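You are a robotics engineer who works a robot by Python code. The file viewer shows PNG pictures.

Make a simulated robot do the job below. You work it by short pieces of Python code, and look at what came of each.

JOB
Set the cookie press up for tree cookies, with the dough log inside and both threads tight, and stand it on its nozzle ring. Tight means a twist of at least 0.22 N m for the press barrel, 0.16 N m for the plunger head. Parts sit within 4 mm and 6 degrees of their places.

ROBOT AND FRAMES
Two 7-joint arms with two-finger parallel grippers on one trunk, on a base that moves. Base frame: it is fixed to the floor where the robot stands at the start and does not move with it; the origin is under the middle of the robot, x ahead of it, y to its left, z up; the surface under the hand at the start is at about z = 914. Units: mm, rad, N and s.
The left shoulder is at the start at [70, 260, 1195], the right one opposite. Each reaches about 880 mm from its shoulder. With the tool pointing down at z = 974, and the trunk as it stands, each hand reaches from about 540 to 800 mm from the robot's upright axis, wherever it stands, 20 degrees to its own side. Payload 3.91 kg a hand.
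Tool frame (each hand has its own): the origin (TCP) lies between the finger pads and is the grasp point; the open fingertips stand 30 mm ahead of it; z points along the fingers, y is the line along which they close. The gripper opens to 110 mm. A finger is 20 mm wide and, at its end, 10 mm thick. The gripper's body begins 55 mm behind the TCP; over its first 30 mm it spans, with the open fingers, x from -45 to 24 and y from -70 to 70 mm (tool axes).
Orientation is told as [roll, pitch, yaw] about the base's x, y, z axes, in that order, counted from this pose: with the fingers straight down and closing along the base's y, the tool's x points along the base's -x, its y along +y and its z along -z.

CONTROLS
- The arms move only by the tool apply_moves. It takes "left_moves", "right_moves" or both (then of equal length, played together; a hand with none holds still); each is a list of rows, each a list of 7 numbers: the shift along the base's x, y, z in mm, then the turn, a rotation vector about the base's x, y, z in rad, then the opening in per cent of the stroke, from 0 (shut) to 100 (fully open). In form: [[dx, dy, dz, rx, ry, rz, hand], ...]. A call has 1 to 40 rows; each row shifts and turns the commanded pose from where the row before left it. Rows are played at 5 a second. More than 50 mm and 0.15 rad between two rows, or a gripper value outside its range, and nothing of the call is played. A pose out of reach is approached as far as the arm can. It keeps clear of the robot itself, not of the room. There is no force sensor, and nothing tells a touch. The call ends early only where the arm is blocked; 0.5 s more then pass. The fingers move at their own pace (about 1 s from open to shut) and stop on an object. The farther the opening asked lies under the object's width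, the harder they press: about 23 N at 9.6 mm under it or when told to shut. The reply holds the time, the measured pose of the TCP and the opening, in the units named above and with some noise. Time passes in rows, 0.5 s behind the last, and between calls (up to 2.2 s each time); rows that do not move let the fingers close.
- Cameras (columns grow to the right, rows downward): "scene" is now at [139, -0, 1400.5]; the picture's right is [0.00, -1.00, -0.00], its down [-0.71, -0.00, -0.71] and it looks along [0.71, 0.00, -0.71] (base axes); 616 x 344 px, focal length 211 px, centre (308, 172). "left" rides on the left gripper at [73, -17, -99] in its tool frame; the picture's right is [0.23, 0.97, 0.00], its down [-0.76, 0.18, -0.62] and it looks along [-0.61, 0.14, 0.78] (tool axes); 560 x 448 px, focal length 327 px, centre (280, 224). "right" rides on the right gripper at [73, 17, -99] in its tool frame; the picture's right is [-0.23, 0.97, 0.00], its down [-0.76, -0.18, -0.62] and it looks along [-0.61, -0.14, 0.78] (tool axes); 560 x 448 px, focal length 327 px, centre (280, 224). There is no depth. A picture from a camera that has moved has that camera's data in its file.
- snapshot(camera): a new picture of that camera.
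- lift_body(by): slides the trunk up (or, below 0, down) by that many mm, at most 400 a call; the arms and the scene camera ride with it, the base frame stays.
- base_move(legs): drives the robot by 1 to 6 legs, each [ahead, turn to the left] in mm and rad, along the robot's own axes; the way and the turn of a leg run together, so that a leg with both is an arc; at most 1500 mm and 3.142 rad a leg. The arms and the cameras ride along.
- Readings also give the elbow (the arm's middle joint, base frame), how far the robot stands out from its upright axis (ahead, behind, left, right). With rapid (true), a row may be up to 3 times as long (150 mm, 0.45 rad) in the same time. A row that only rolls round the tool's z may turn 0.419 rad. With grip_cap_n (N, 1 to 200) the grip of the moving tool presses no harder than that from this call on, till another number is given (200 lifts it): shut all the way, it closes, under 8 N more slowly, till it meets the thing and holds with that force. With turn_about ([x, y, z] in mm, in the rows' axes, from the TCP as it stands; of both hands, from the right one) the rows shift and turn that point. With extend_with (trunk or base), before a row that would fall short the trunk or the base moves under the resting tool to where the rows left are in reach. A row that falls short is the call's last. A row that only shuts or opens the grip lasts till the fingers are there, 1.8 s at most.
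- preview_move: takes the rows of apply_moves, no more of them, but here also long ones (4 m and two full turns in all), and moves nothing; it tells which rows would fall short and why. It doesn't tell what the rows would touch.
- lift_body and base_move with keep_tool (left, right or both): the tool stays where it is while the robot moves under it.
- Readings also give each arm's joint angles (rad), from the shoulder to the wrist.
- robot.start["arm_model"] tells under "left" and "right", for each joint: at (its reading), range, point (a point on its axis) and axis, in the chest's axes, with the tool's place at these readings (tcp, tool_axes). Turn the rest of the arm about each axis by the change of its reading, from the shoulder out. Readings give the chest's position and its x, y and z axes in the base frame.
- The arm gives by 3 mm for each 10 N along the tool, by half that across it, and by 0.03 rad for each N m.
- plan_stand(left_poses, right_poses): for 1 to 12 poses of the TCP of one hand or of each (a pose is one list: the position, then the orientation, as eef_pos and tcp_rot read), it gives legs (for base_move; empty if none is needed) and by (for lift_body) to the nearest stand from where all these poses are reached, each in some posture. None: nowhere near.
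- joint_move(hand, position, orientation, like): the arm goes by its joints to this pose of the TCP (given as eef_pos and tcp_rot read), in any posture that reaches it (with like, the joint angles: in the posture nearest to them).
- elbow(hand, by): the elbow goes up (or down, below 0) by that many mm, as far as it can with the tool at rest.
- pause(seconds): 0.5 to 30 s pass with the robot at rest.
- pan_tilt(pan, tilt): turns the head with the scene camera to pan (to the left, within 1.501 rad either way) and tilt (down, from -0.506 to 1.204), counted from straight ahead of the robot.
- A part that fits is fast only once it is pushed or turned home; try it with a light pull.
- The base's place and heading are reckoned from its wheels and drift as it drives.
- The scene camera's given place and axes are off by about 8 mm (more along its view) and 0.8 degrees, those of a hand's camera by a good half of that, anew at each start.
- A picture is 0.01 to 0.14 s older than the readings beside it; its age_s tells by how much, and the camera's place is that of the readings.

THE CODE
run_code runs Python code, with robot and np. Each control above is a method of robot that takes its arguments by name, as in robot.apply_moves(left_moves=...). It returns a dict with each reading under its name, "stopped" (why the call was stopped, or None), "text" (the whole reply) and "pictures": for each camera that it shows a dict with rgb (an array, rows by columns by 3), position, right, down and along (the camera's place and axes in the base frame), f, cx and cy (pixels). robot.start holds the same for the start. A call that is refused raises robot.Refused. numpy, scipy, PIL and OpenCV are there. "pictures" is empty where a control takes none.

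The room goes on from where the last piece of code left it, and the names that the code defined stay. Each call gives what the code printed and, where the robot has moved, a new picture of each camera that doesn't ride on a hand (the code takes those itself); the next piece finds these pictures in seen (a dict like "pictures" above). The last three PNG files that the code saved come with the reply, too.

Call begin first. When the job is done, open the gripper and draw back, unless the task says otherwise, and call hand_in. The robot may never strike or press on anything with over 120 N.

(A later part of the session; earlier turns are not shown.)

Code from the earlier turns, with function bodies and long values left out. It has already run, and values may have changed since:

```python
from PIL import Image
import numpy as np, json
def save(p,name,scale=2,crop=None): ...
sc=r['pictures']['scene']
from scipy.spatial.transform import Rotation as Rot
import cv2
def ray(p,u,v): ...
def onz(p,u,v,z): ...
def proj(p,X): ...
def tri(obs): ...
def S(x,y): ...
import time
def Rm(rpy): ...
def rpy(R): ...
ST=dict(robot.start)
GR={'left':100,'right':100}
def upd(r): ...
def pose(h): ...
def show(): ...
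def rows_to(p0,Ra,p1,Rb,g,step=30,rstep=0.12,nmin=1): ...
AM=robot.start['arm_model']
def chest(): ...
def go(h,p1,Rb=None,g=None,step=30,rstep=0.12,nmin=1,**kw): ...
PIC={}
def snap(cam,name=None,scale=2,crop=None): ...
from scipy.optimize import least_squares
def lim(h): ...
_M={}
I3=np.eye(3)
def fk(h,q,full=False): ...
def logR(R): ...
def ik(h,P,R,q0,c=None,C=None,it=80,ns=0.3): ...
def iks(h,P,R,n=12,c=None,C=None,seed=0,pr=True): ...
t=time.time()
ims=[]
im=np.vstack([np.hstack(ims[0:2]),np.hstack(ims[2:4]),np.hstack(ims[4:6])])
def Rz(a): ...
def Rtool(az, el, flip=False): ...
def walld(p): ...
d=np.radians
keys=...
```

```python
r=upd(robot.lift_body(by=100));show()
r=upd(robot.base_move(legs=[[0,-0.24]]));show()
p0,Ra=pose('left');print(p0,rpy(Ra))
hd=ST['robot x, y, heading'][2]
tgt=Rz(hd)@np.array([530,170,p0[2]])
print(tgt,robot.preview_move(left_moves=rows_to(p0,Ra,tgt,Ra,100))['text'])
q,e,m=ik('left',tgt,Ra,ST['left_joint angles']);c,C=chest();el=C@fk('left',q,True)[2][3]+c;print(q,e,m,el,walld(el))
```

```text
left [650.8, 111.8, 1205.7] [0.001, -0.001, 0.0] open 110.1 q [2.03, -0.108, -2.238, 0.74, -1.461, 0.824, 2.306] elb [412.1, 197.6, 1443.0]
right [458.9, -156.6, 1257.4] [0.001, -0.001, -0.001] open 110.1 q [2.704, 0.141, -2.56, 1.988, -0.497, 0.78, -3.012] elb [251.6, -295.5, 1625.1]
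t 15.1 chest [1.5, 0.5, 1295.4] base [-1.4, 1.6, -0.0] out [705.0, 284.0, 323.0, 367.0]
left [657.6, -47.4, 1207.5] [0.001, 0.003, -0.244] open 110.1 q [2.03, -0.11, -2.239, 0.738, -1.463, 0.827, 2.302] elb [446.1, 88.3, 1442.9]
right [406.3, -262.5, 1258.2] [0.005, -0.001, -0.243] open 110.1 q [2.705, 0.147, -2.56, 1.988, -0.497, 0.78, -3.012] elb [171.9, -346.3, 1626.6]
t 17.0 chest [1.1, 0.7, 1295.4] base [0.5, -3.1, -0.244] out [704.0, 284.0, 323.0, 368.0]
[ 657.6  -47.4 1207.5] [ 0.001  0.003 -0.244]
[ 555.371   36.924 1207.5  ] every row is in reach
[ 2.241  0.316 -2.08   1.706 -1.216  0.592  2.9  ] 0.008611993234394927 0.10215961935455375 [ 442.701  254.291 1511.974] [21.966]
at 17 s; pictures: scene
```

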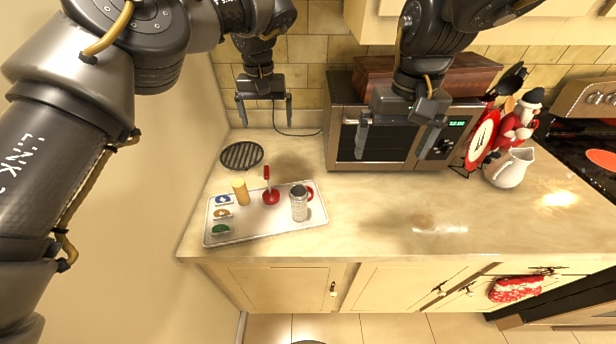

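```python
for x,y,yw in [(630,100,-0.2),(600,90,-0.4),(570,85,-0.6),(545,85,-0.8)]:
    tgt=Rz(hd)@np.array([x,y,1207.])
    r=go('left',tgt,Rm([0,0,hd+yw]))
    print(ST['left_eef_pos'],ST['left_joint angles'],ST['left_elbow'],walld(ST['left_elbow']),ST['stands out'],[l for l in r['text'].split('\n') if 'reach' in l])
    if walld(ST['left_elbow'])[0]<120: break
```

```text
[635.4, -54.1, 1207.3] [2.098, -0.037, -2.197, 1.007, -1.319, 0.773, 2.346] [445.1, 119.5, 1469.3] [152.67] [683.0, 284.0, 327.0, 368.0] []
[602.9, -58.2, 1207.3] [2.157, 0.01, -2.164, 1.227, -1.23, 0.742, 2.337] [439.3, 137.3, 1490.5] [136.653] [651.0, 284.0, 330.0, 369.0] []
[573.6, -54.9, 1207.0] [2.185, 0.059, -2.114, 1.389, -1.203, 0.696, 2.255] [438.8, 153.2, 1500.5] [121.285] [622.0, 284.0, 333.0, 369.0] []
[550.7, -49.8, 1206.8] [2.229, 0.099, -2.1, 1.534, -1.14, 0.667, 2.175] [434.4, 172.8, 1512.1] [103.198] [604.0, 284.0, 343.0, 369.0] []
at 21 s; pictures: scene
```

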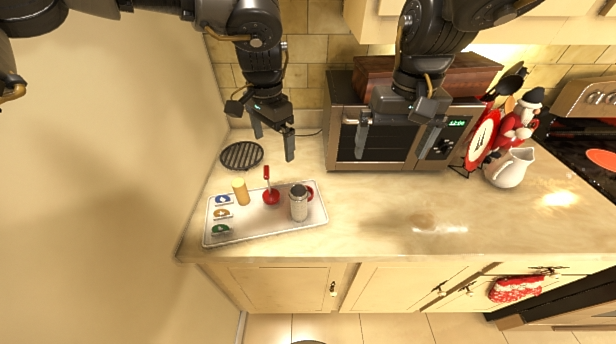

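```python
r=upd(robot.base_move(legs=[[0,-0.6]]));print(ST['robot x, y, heading'],ST['clock'],r['stopped'])
if not r['stopped']:
    r=upd(robot.base_move(legs=[[0,-0.97]]));print(ST['robot x, y, heading'],ST['clock'],r['stopped'])
```

```text
[-1.1, 0.3, -0.852] 22.8 None
[-1.0, -3.4, -1.86] 25.9 None
at 26 s; pictures: scene
```

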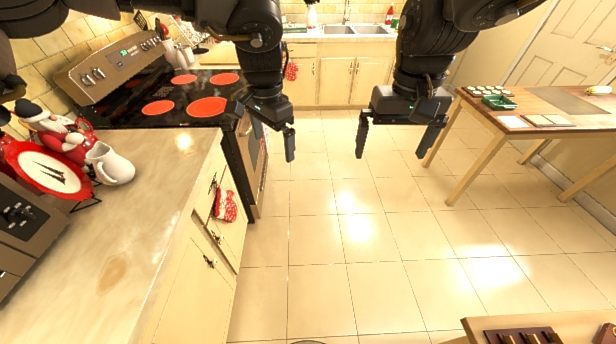

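```python
r=upd(robot.base_move(legs=[[220,0]]));print(ST['robot x, y, heading'],ST['clock'],r['stopped'])
if not r['stopped']:
    r=upd(robot.base_move(legs=[[0,1.66]]));print(ST['robot x, y, heading'],ST['clock'],r['stopped'])
show()
p=snap('scene','s2',2.5)
```

```text
[-63.9, -211.7, -1.863] 28.3 None
[-59.2, -213.8, -0.204] 32.8 None
left [487.9, -242.9, 1206.8] [0.0, -0.004, -1.006] open 110.1 q [2.225, 0.101, -2.096, 1.534, -1.145, 0.665, 2.173] elb [363.7, -24.0, 1513.3]
right [353.3, -461.6, 1259.2] [0.005, -0.002, -0.207] open 110.1 q [2.705, 0.147, -2.557, 1.988, -0.501, 0.782, -3.012] elb [123.2, -557.6, 1625.2]
t 32.8 chest [-61.6, -214.7, 1294.5] base [-59.2, -213.8, -0.204] out [604.0, 284.0, 343.0, 370.0]
at 33 s; pictures: scene, s2.png
```

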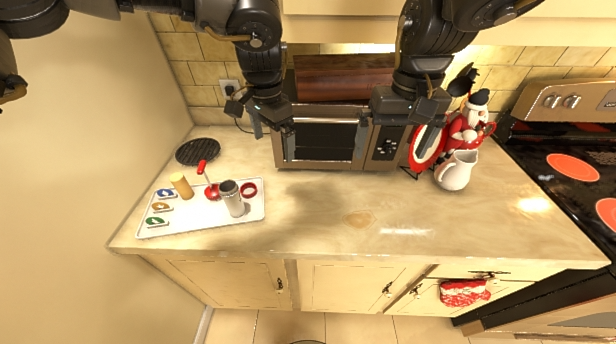

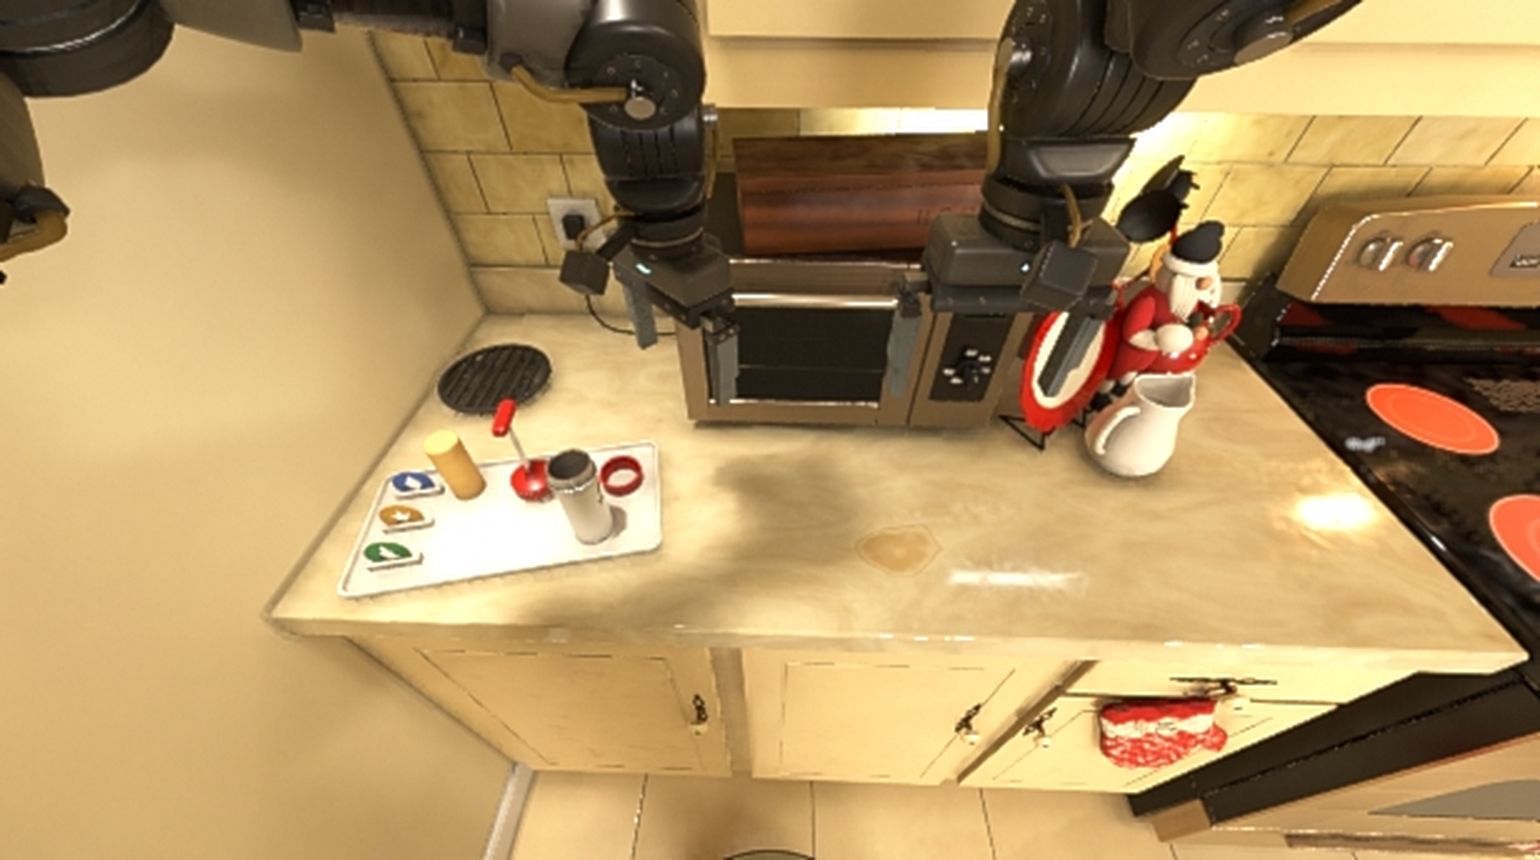

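```python
s2=PIC['s2']
for n,(u,v,z) in dict(ring=(621,473,930),barreltop=(571,467,1044),logtop=(442,444,1017),green=(394,560,920),wall1=(270,620,914),wall2=(485,318,914),ovenFL=(688,422,920),ovenFR=(980,428,920),edge=(900,645,914)).items(): print(n,onz(s2,u/2.5,v/2.5,z))
print('handle',tri([(sc,*S(577,195)),(s2,504/2.5,417/2.5)]))
def snap(cam,name=None,scale=2,crop=None):
    p=dict(robot.snapshot(camera=cam)['pictures'][cam])
    if cam!='scene': p['tcp']=pose(cam);p['cam']=cam;p['open']=ST[cam+'_opening']
    if name:
        PIC[name]=p
        if scale: save(p,name+'.png',scale,crop)
    return p
def note(r):
    for l in r['text'].split('\n'):
        if 'reach' in l or 'block' in l or 'short' in l: print(l)
r=go('left',[520,-20,1160],Rm([0,0,-1.0]));note(r);show()
p=snap('left','b1')
```

```text
ring [ 588.552 -134.27   930.   ]
barreltop [ 506.256 -100.12  1044.   ]
logtop [ 604.455   69.81  1017.   ]
green [510.624 145.954 920.   ]
wall1 [459.286 267.477 914.   ]
wall2 [1069.032  131.033  914.   ]
ovenFL [ 683.217 -236.625  920.   ]
ovenFR [ 577.302 -680.991  920.   ]
edge [ 284.275 -434.202  914.   ]
handle (array([ 590.609,  -20.891, 1059.427]), [0.019737164873387437, 0.01973716487337418])
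left [518.0, -20.4, 1158.5] [0.0, -0.004, -1.006] open 110.1 q [2.231, 0.6, -2.243, 1.784, -1.197, 0.464, 1.861] elb [361.6, 160.7, 1478.8]
right [353.0, -461.3, 1259.3] [0.005, 0.0, -0.207] open 110.1 q [2.705, 0.147, -2.557, 1.986, -0.501, 0.784, -3.012] elb [123.2, -557.6, 1625.2]
t 35.0 chest [-61.6, -214.3, 1294.3] base [-59.2, -213.8, -0.204] out [587.0, 284.0, 535.0, 369.0]
at 35 s; pictures: scene, b1.png
```

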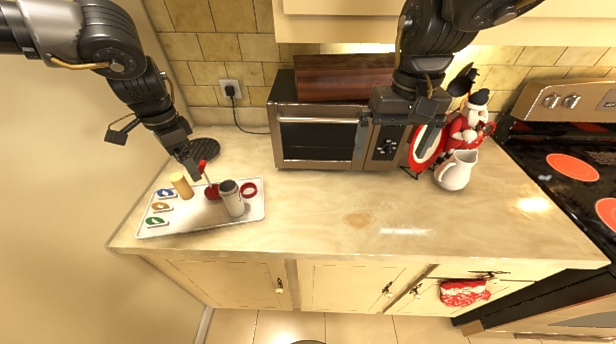

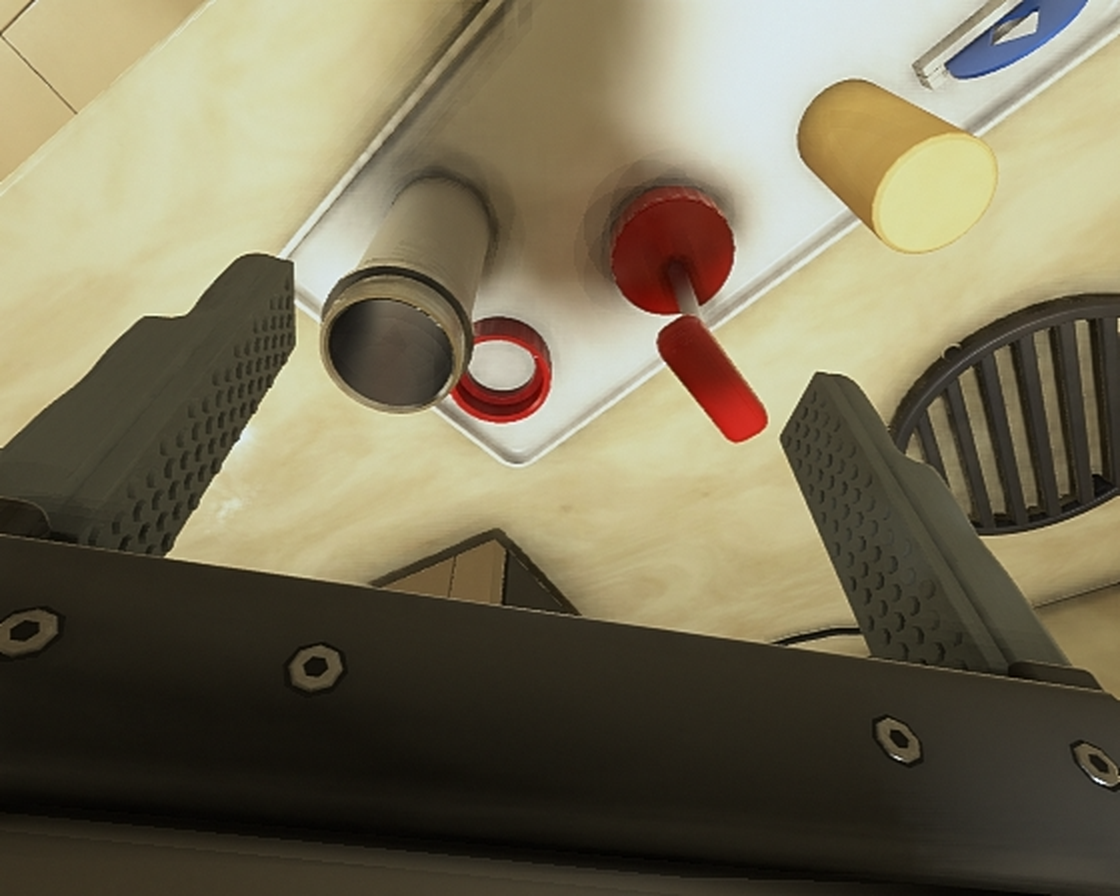

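```python
Rt=Rtool(d(55),d(15))
o=iks('right',[380,-380,1150],Rt,16)
o2=iks('right',[430,-290,1010],Rt,16)
p0,Ra=pose('right')
rows=rows_to(p0,Ra,[400,-440,1220],Rm([0,0,1.8]),100)+rows_to(np.array([400,-440,1220.]),Rm([0,0,1.8]),[400,-400,1180],Rtool(d(20),d(60)),100)
print(len(rows));print(robot.preview_move(right_moves=rows)['text'])
```

```text
[ 1.43  0.91 -1.73  2.32 -0.06 -0.29 -1.76] 0.19 [ 146. -808. 1254.]
   [ 0.81  0.76 -0.77  2.32 -0.72 -0.28 -1.75] 0.19 [ 123. -769. 1111.]
   [ 0.51  0.4  -0.78  1.93 -0.62 -0.33 -2.33] 0.58 [ 117. -647.  993.]
   [ 0.62  0.48 -0.99  1.94 -0.45 -0.31 -2.27] 0.57 [ 135. -677. 1023.]
   [ 1.1   0.57 -1.75  1.95  0.12 -0.28 -2.05] 0.56 [ 208. -717. 1137.]
32
right hand would fall short: row 1, 2, 3, 4, 5, 6, 7, 8, 9, 10, 11, 12, 13, 14, 15, 16, 17, 18, 19, 20, 21, 22, 23, 24, 25, 26, 27, 28, 29, 30, 31, 32 (row 1: joint 3, 7 at its end (1 is at the shoulder); short by 4.0 mm and 0.122 rad; another posture of the arm reaches the last pose; with extend_with the robot looks for a place from which the rows are in reach)
at 35 s; pictures: scene
```

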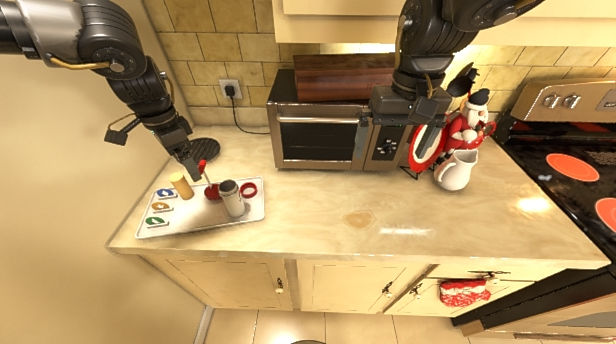

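```python
def path(h,wps,step=30,rstep=0.12):
    p0,Ra=pose(h);rows=[]
    for w in wps:
        p1,Rb=np.array(w[0],float),w[1]
        if len(w)>2: GR[h]=w[2]
        rows+=rows_to(p0,Ra,p1,Rb,GR[h],step,rstep);p0,Ra=p1,Rb
    return rows
def prev(h,rows):
    t=robot.preview_move(**{h+'_moves':rows[:40]})['text'];print(len(rows),t);return t.startswith('every')
def play(h,rows,**kw):
    for i in range(0,len(rows),40):
        r=upd(robot.apply_moves(**{h+'_moves':rows[i:i+40]},**kw));note(r)
        if r['stopped'] or 'out of reach' in r['text']: break
    return r
rows=path('right',[([380,-470,1220],Rm([0,0,-2.2])),([400,-420,1150],Rtool(d(55),d(55))),([420,-360,1080],Rtool(d(55),d(20)))],rstep=0.14)
if prev('right',rows): play('right',rows);show();snap('right','c1')
```

```text
25 every row is in reach
left [517.9, -20.4, 1158.6] [0.0, -0.004, -1.006] open 110.1 q [2.232, 0.599, -2.241, 1.784, -1.197, 0.466, 1.861] elb [361.6, 160.7, 1478.8]
right [421.9, -360.2, 1078.1] [0.017, 1.215, -2.168] open 110.1 q [1.473, 0.731, -1.957, 2.117, 0.059, -0.271, -1.796] elb [197.3, -771.4, 1250.3]
t 40.5 chest [-63.0, -214.0, 1293.1] base [-59.2, -213.8, -0.204] out [587.0, 284.0, 535.0, 567.0]
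at 41 s; pictures: scene, c1.png
```

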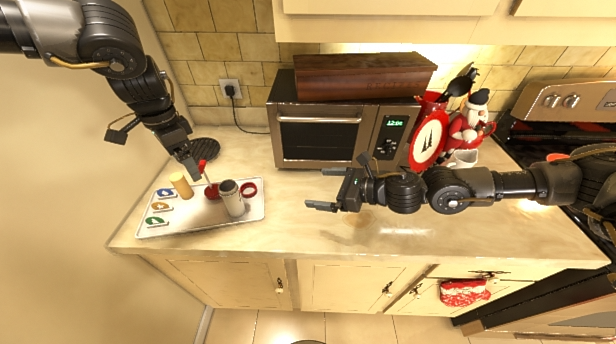

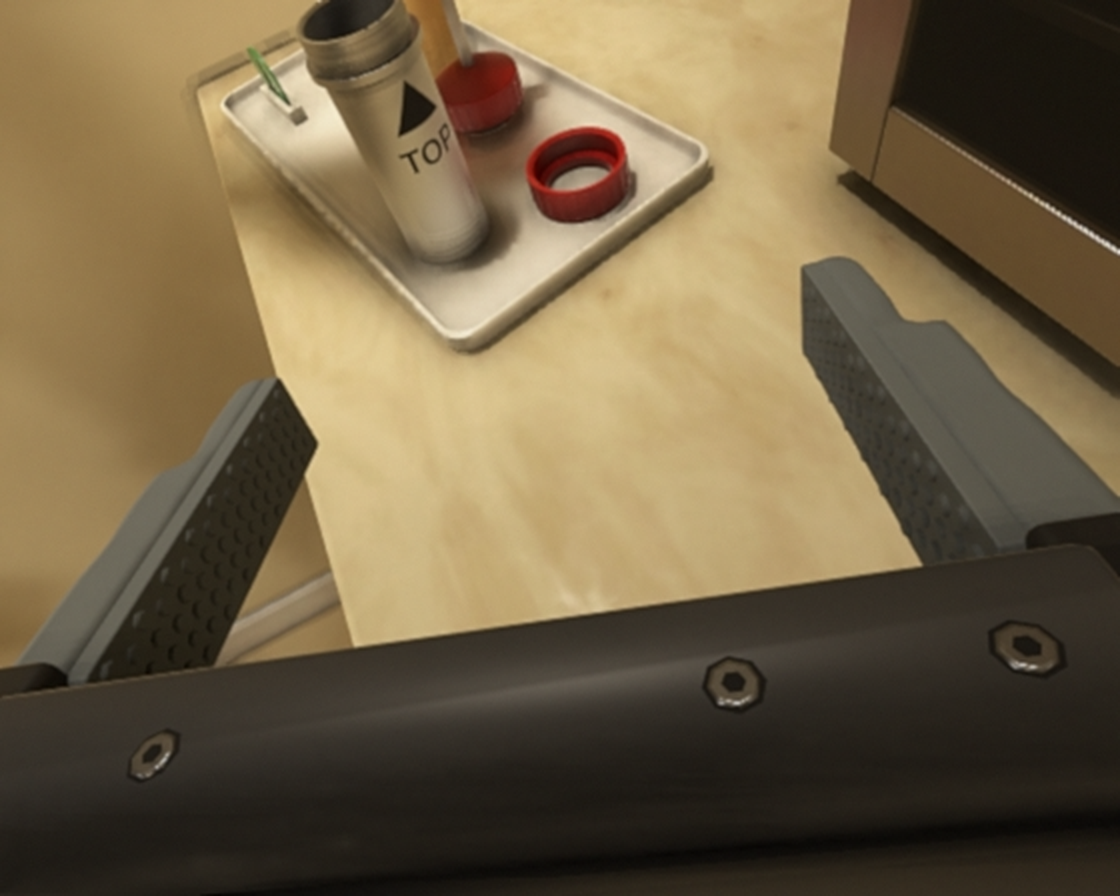

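```python
rows=path('right',[([500,-235,1010],Rtool(d(55),d(8)))])
if prev('right',rows): play('right',rows);show();snap('right','c2');save(PIC['c2'],'c2c.png',4,(130,0,430,230))
```

```text
6 every row is in reach
left [517.9, -20.9, 1158.7] [0.0, -0.004, -1.006] open 110.1 q [2.229, 0.599, -2.243, 1.785, -1.196, 0.463, 1.862] elb [361.6, 160.7, 1478.8]
right [498.4, -235.2, 1009.7] [-0.003, 1.435, -2.181] open 110.1 q [1.169, 0.339, -1.881, 1.632, 0.337, -0.14, -1.96] elb [258.1, -646.8, 1145.2]
t 42.3 chest [-62.7, -213.7, 1294.9] base [-59.2, -213.8, -0.204] out [625.0, 284.0, 535.0, 431.0]
at 42 s; pictures: scene, c2.png, c2c.png
```

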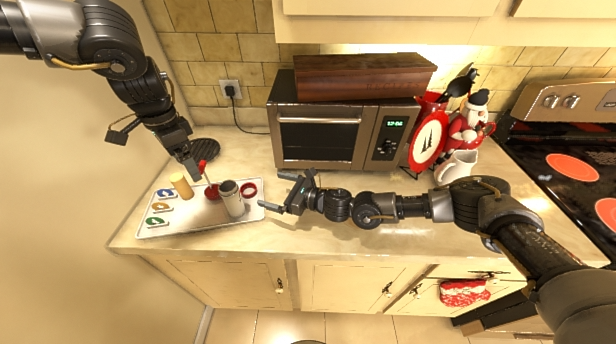

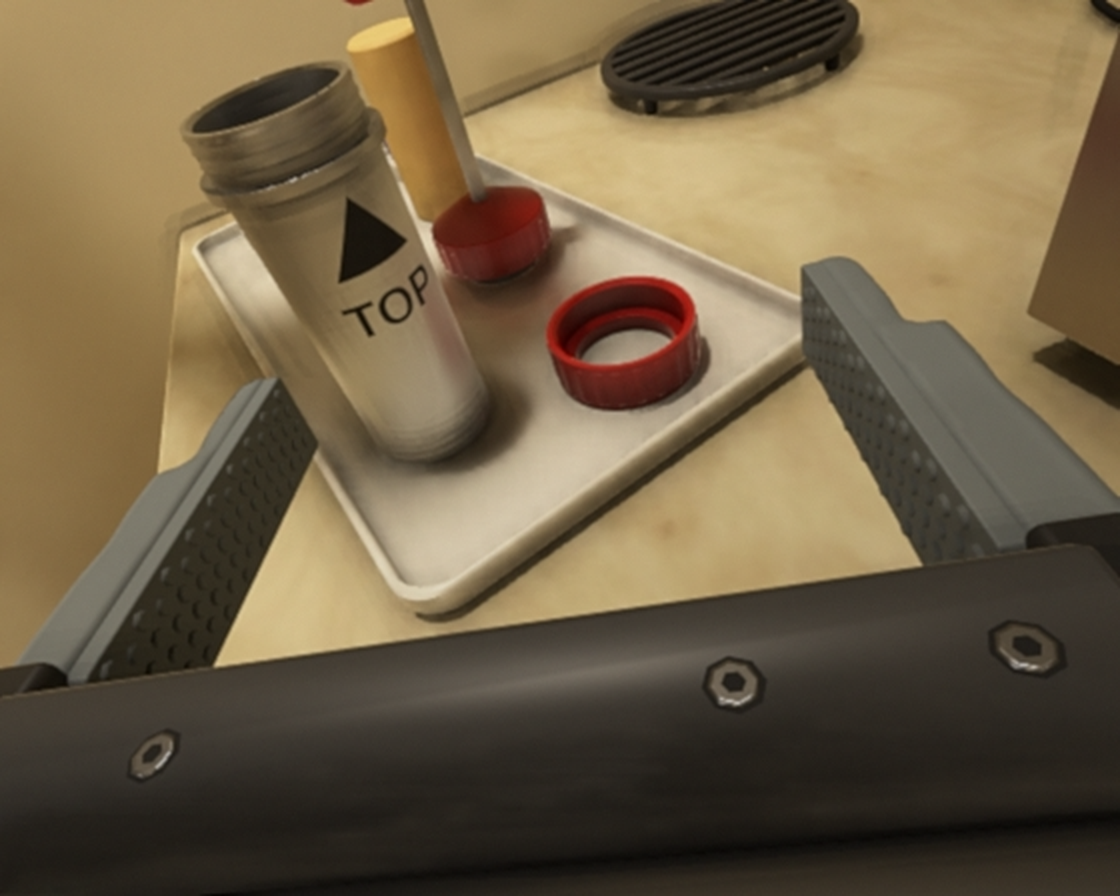

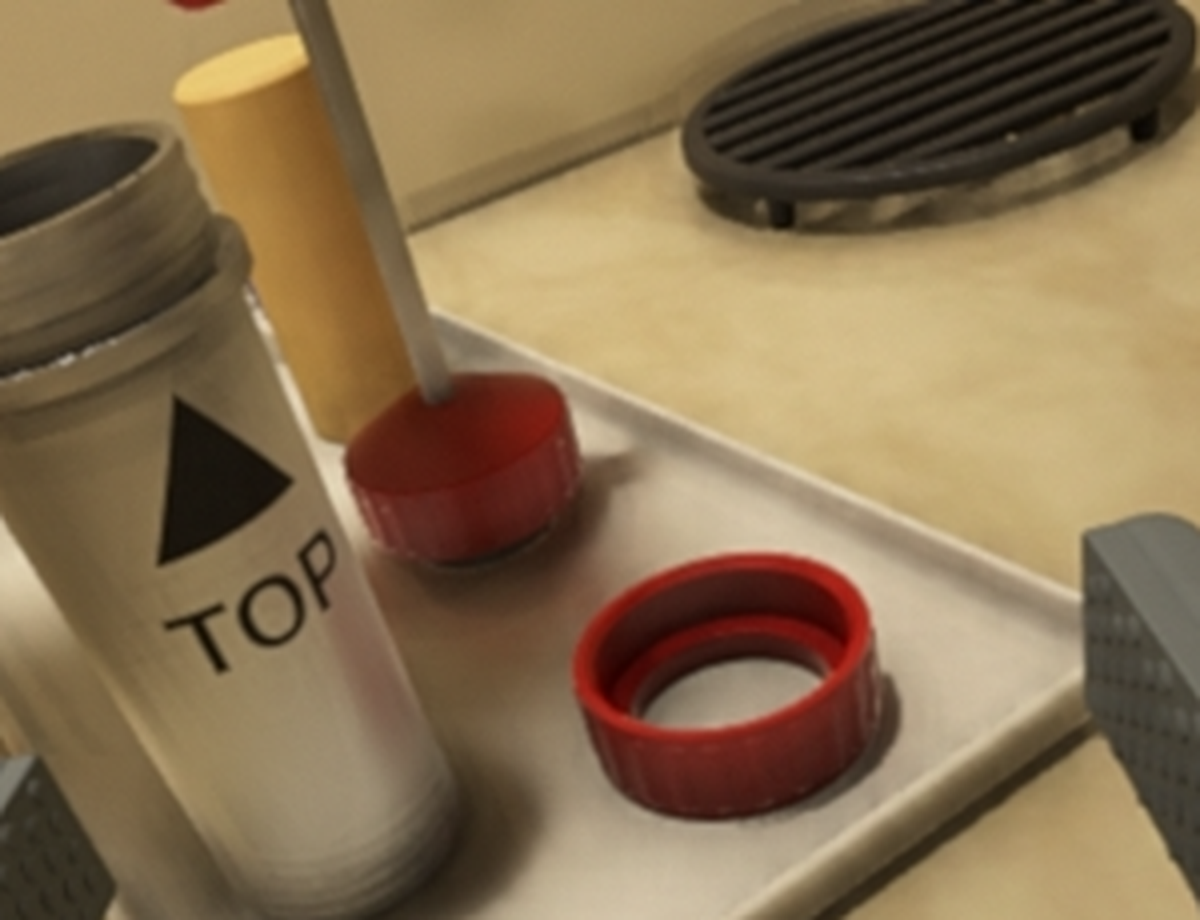

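```python
ims=[]
for n,P,yw in [('b2',[530,-30,1150],-0.2),('b3',[545,-70,1150],-1.9),('b4',[560,-60,1150],-3.2),('b5',[560,-20,1150],-4.7)]:
    rows=path('left',[(P,Rm([0,0,yw]))],rstep=0.14)
    r=play('left',rows);upd(robot.pause(seconds=0.5))
    print(ST['left_eef_pos'],ST['left_joint angles'],walld(ST['left_elbow']))
    ims.append(snap('left',n,0)['rgb'])
Image.fromarray(np.vstack([np.hstack(ims[:2]),np.hstack(ims[2:])])).resize((1680,1344),Image.LANCZOS).save('m.png')
```

```text
[532.1, -27.3, 1151.3] [2.154, 0.588, -2.159, 1.698, -1.271, 0.449, 2.618] [136.77]
[547.8, -69.8, 1150.0] [2.155, 0.454, -2.225, 1.62, -1.18, 0.499, 0.97] [179.395]
[558.9, -60.0, 1148.8] [2.15, 0.459, -2.25, 1.569, -1.173, 0.518, -0.394] [177.691]
[559.2, -20.8, 1149.9] [2.196, 0.52, -2.325, 1.597, -1.145, 0.522, -1.939] [156.497]
at 55 s; pictures: scene, m.png
```

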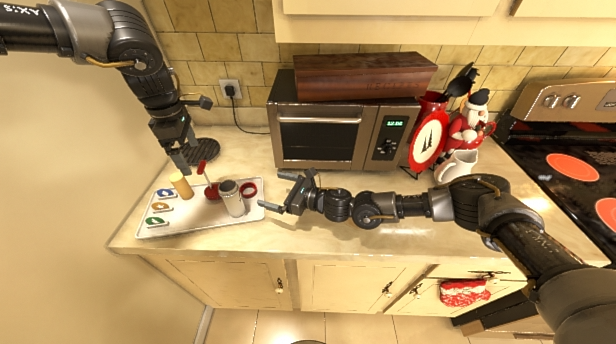

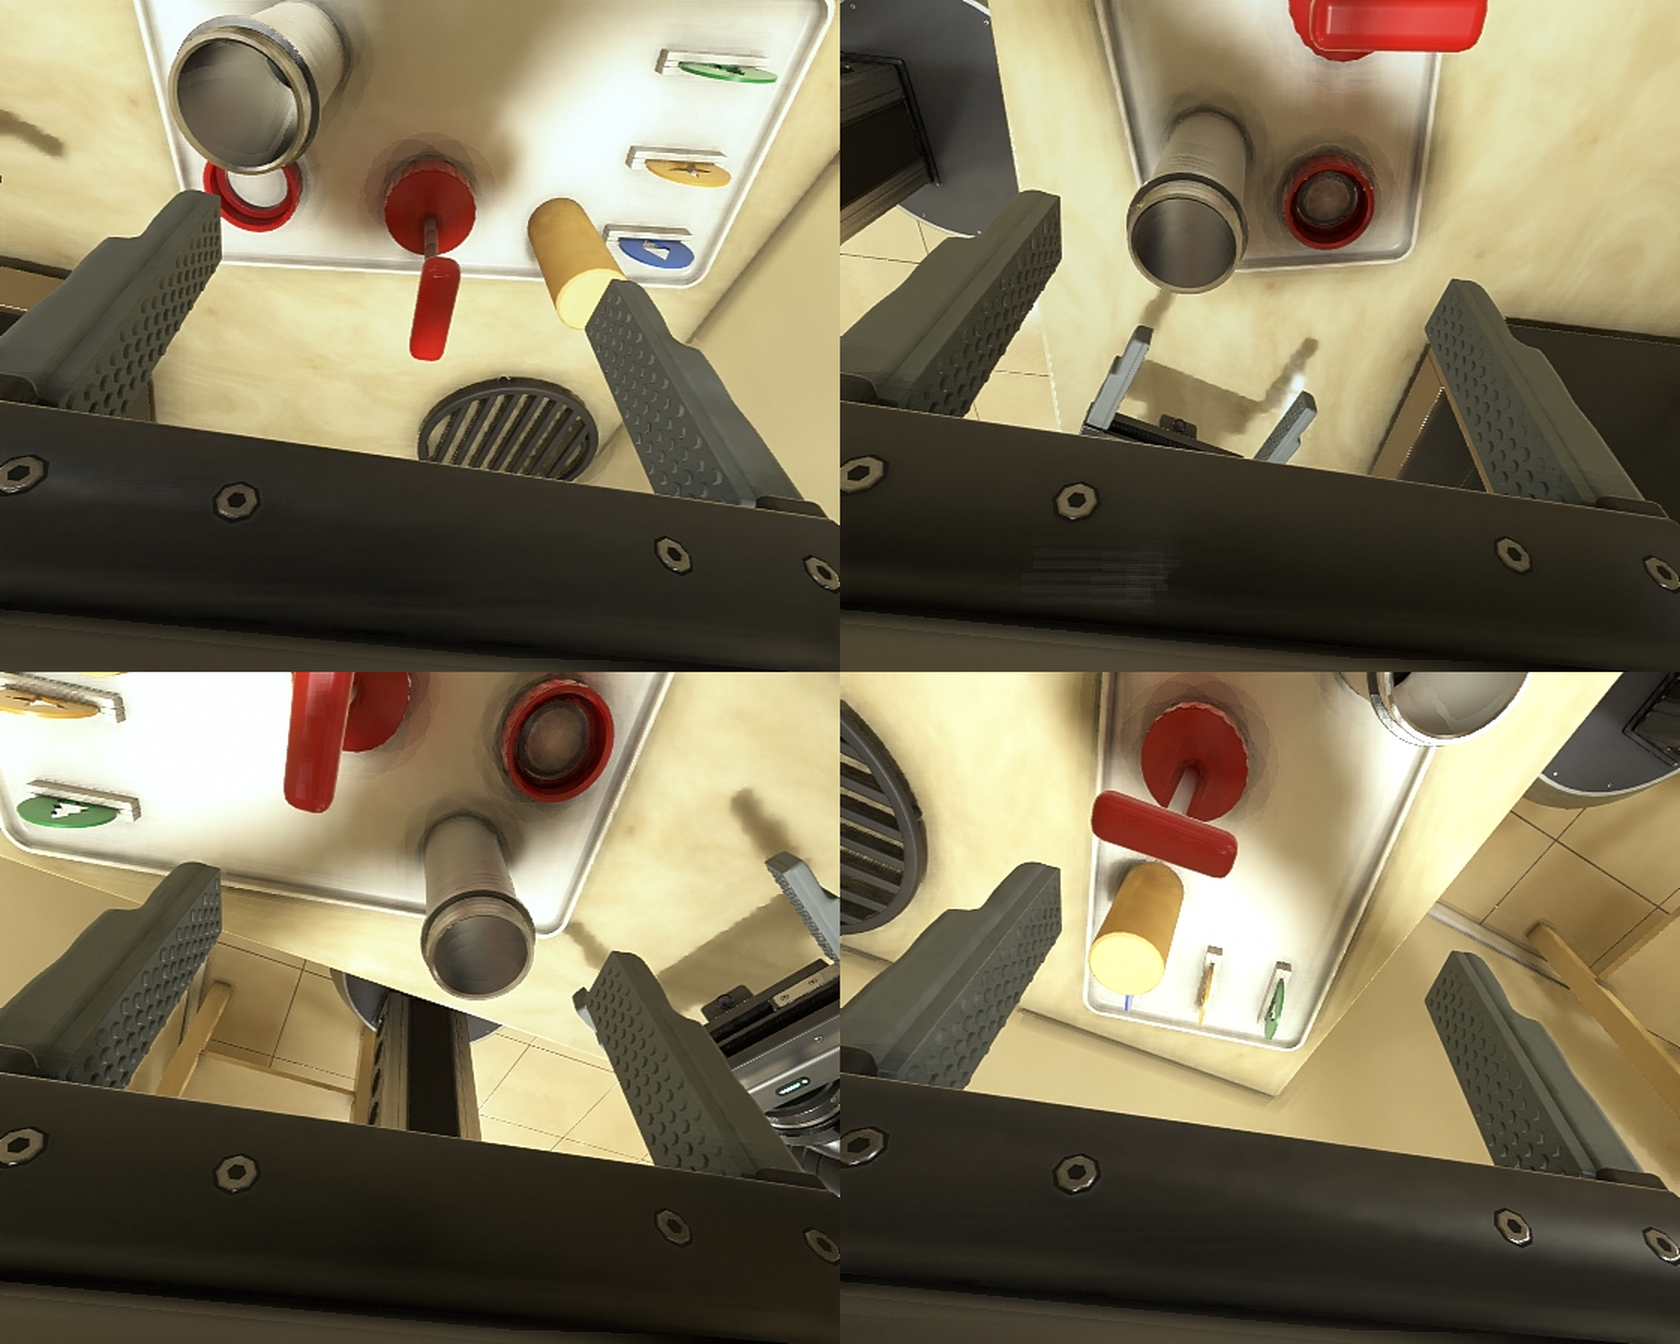

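```python
def lplay(rows,chunk=4,lim_=108):
    for i in range(0,len(rows),chunk):
        r=upd(robot.apply_moves(left_moves=rows[i:i+chunk]));note(r)
        w=walld(ST['left_elbow'])[0]
        if r['stopped'] or 'out of reach' in r['text']: return False
        if w<lim_: print('elbow near wall',w);return False
    return True
ims=[]
for n,P,R in [('b6',[550,-100,1140],Rtool(d(-20),d(60))),('b7',[540,-70,1130],Rtool(d(0),d(40))),('b8',[530,30,1130],Rtool(d(45),d(60)))]:
    rows=path('left',[(P,R)],rstep=0.14)
    ok=lplay(rows);upd(robot.pause(seconds=0.5))
    print(ST['left_eef_pos'],ST['left_joint angles'],walld(ST['left_elbow']))
    ims.append(snap('left',n,0)['rgb'])
    if not ok: break
while len(ims)<4: ims.append(ims[0]*0)
Image.fromarray(np.vstack([np.hstack(ims[:2]),np.hstack(ims[2:])])).resize((1680,1344),Image.LANCZOS).save('m.png')
```

```text
[548.4, -99.3, 1141.9] [2.077, 0.639, -2.032, 2.03, -1.077, -0.194, -0.365] [122.957]
[541.4, -71.6, 1128.8] [2.079, 0.463, -2.229, 2.262, -1.29, -0.721, 0.419] [174.617]
[530.9, 32.2, 1131.0] [2.201, 0.515, -2.323, 2.012, -1.349, -0.049, 0.752] [157.151]
at 63 s; pictures: scene, m.png
```

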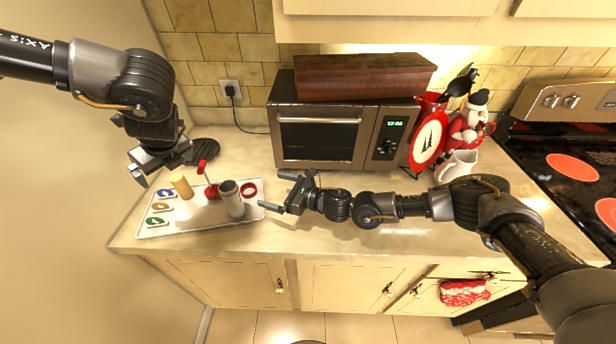

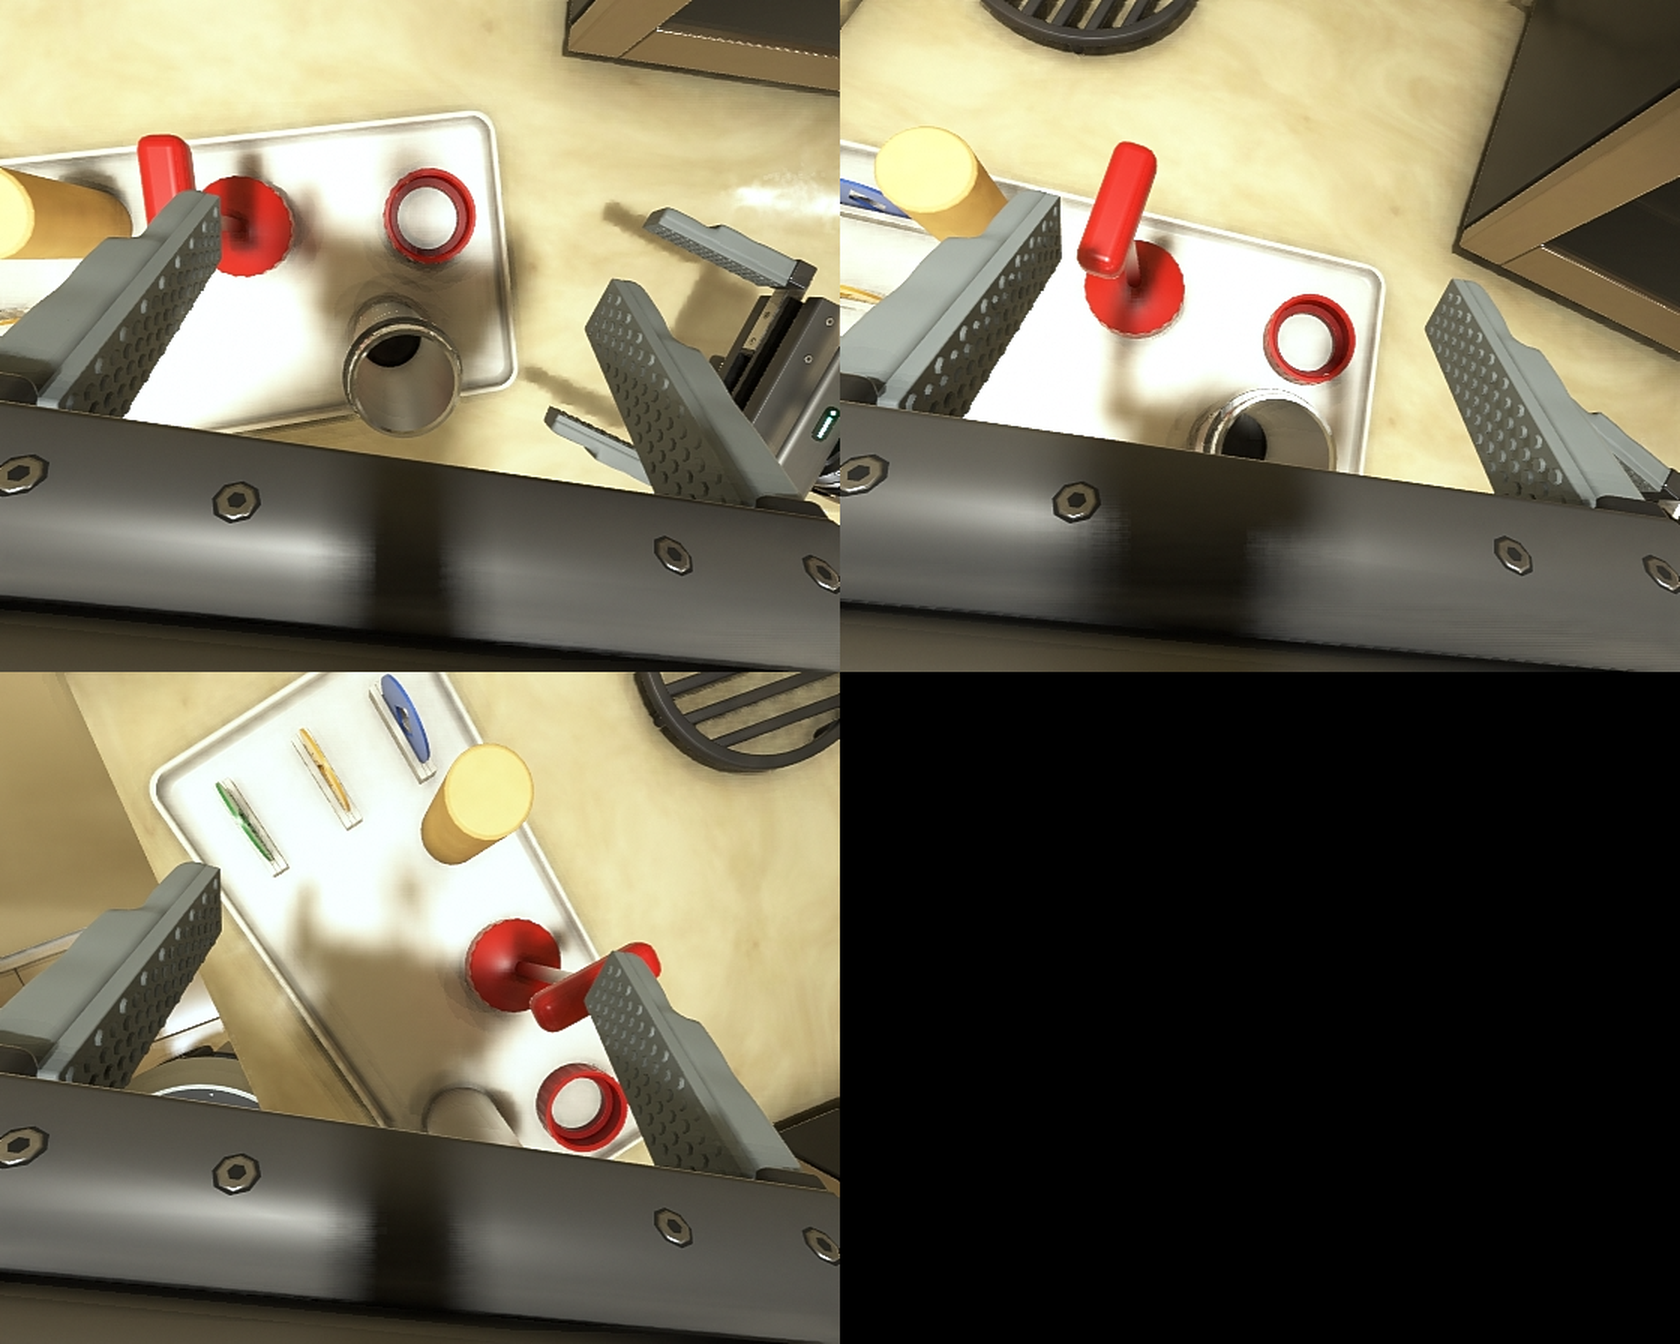

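```python
from scipy.ndimage import map_coordinates, gaussian_filter
CAL={'left':np.zeros(6),'right':np.zeros(6)}
def cc(p,x=None):
    if 'cam' not in p: return p
    if x is None: x=CAL[p['cam']]
    Rc=np.stack([p['right'],p['down'],p['along']],1).astype(float)
    u,s,vt=np.linalg.svd(Rc);Rc=u@vt
    R2=Rc@Rot.from_rotvec(x[3:6]).as_matrix()
    q=dict(p);q['position']=np.array(p['position'])+Rc@x[:3];q['right'],q['down'],q['along']=R2.T;q.pop('cam');return q
def M(u,v): return (u%840)/1.5-0.5+0.33,(v%672)/1.5-0.5+0.33
picks=[('b1','bar',(389/2,352/2)),('b1','log',(934/2,192/2)),('b2','bar',M(238,103)),('b3','bar',M(1184,243)),('b3','ring',M(1328,208)),('b4','bar',M(480,955)),('b4','ring',M(560,746)),('b5','log',M(1127,962)),('b6','bar',M(405,383)),('b6','ring',M(430,215)),('b7','ring',M(1310,338)),('b7','log',M(926,169)),('b8','ring',M(586,1111)),('b8','log',M(489,791))]
idx={'bar':6,'ring':9,'log':12}
def f(x):
    r=[proj(cc(PIC[n],x[:6]),x[idx[o]:idx[o]+3])[0]-np.array(uv) for n,o,uv in picks]
    return np.concatenate(r+[x[:3]/5,x[3:6]/0.008])
x0=np.array([0]*6+[510,-100,1044,590,-135,935,605,70,1017.])
print(np.abs(f(x0)).max())
s=least_squares(f,x0,x_scale=[1,1,1,.003,.003,.003]+[1]*9);print(s.x[:6],s.x[6:].reshape(3,3));print(s.fun.round(1))
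CAL['left']=s.x[:6].copy();X0=s.x.copy()
def circ(c,r,n=72,N=None):
    t=np.linspace(0,2*np.pi,n,endpoint=False)
    if N is None: a,b=np.array([1.,0,0]),np.array([0,1.,0])
    else:
        N=np.array(N,float)/np.linalg.norm(N);a=np.cross(N,[0,0,1.] if abs(N[2])<0.9 else [0,1.,0]);a/=np.linalg.norm(a);b=np.cross(N,a)
    return np.array(c)+r*(np.outer(np.cos(t),a)+np.outer(np.sin(t),b))
def tile(p,curves,ctr,half=45,S=400,pts=None,gain=1.0):
    q=cc(p);u,v=proj(q,ctr)[0] if len(ctr)==3 else ctr;k=S/(2*half)
    A=np.array([[k,0,S/2-k*(u-0.5)-0.5],[0,k,S/2-k*(v-0.5)-0.5]])
    im=cv2.warpAffine(p['rgb'],A,(S,S),flags=cv2.INTER_CUBIC)
    if gain!=1: im=np.clip(255*(im/255.)**(1/gain),0,255).astype(np.uint8)
    for i,cv_ in enumerate(curves):
        w=(proj(q,cv_)-[u,v])*k+S/2-0.5
        for a in w: cv2.circle(im,(int(round(a[0]*8)),int(round(a[1]*8))),8,[(0,255,0),(0,255,255),(0,0,255),(255,0,255),(255,255,0)][i%5],-1,cv2.LINE_AA,3)
    if pts is not None:
        for a in (np.array(pts)-[u,v])*k+S/2-0.5: cv2.circle(im,(int(round(a[0]*8)),int(round(a[1]*8))),8,(255,255,255),-1,cv2.LINE_AA,3)
    return im
def mosaic(ts,name='m.png',w=4):
    ts=list(ts)
    w=min(w,len(ts))
    while len(ts)%w: ts.append(ts[0]*0)
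    Image.fromarray(np.vstack([np.hstack(ts[i:i+w]) for i in range(0,len(ts),w)])).save(name)
B,Rg,Lg=X0[6:9],X0[9:12],X0[12:15]
ts=[tile(PIC[n],[circ(Rg,30,36),circ(Rg,25.5,36)],Rg) for n in['b3','b4','b6','b7']]+[tile(PIC[n],[circ(B,22,36),circ(B,25,36)],B,60) for n in['b1','b2','b3','b6']]+[tile(PIC[n],[circ(Lg,20,36)],Lg) for n in['b1','b5','b7','b8']]
mosaic(ts)
```

```text
11.052896115323051
[-0.674 -0.891  5.491 -0.     0.006 -0.003] [[ 508.929  -97.272 1046.318]
 [ 585.05  -134.098  939.946]
 [ 612.018   73.96  1012.821]]
[-1.  -0.8 -0.3  0.1  0.4  1.1 -0.6 -0.1  0.2 -0.5  0.7 -0.1  0.1 -0.4  0.4  0.1  0.  -0.  -0.4  0.6  0.6 -0.   0.2 -0.2  0.   0.5 -0.2 -0.4 -0.1 -0.2  1.1
 -0.1  0.8 -0.4]
at 63 s; pictures: m.png
```

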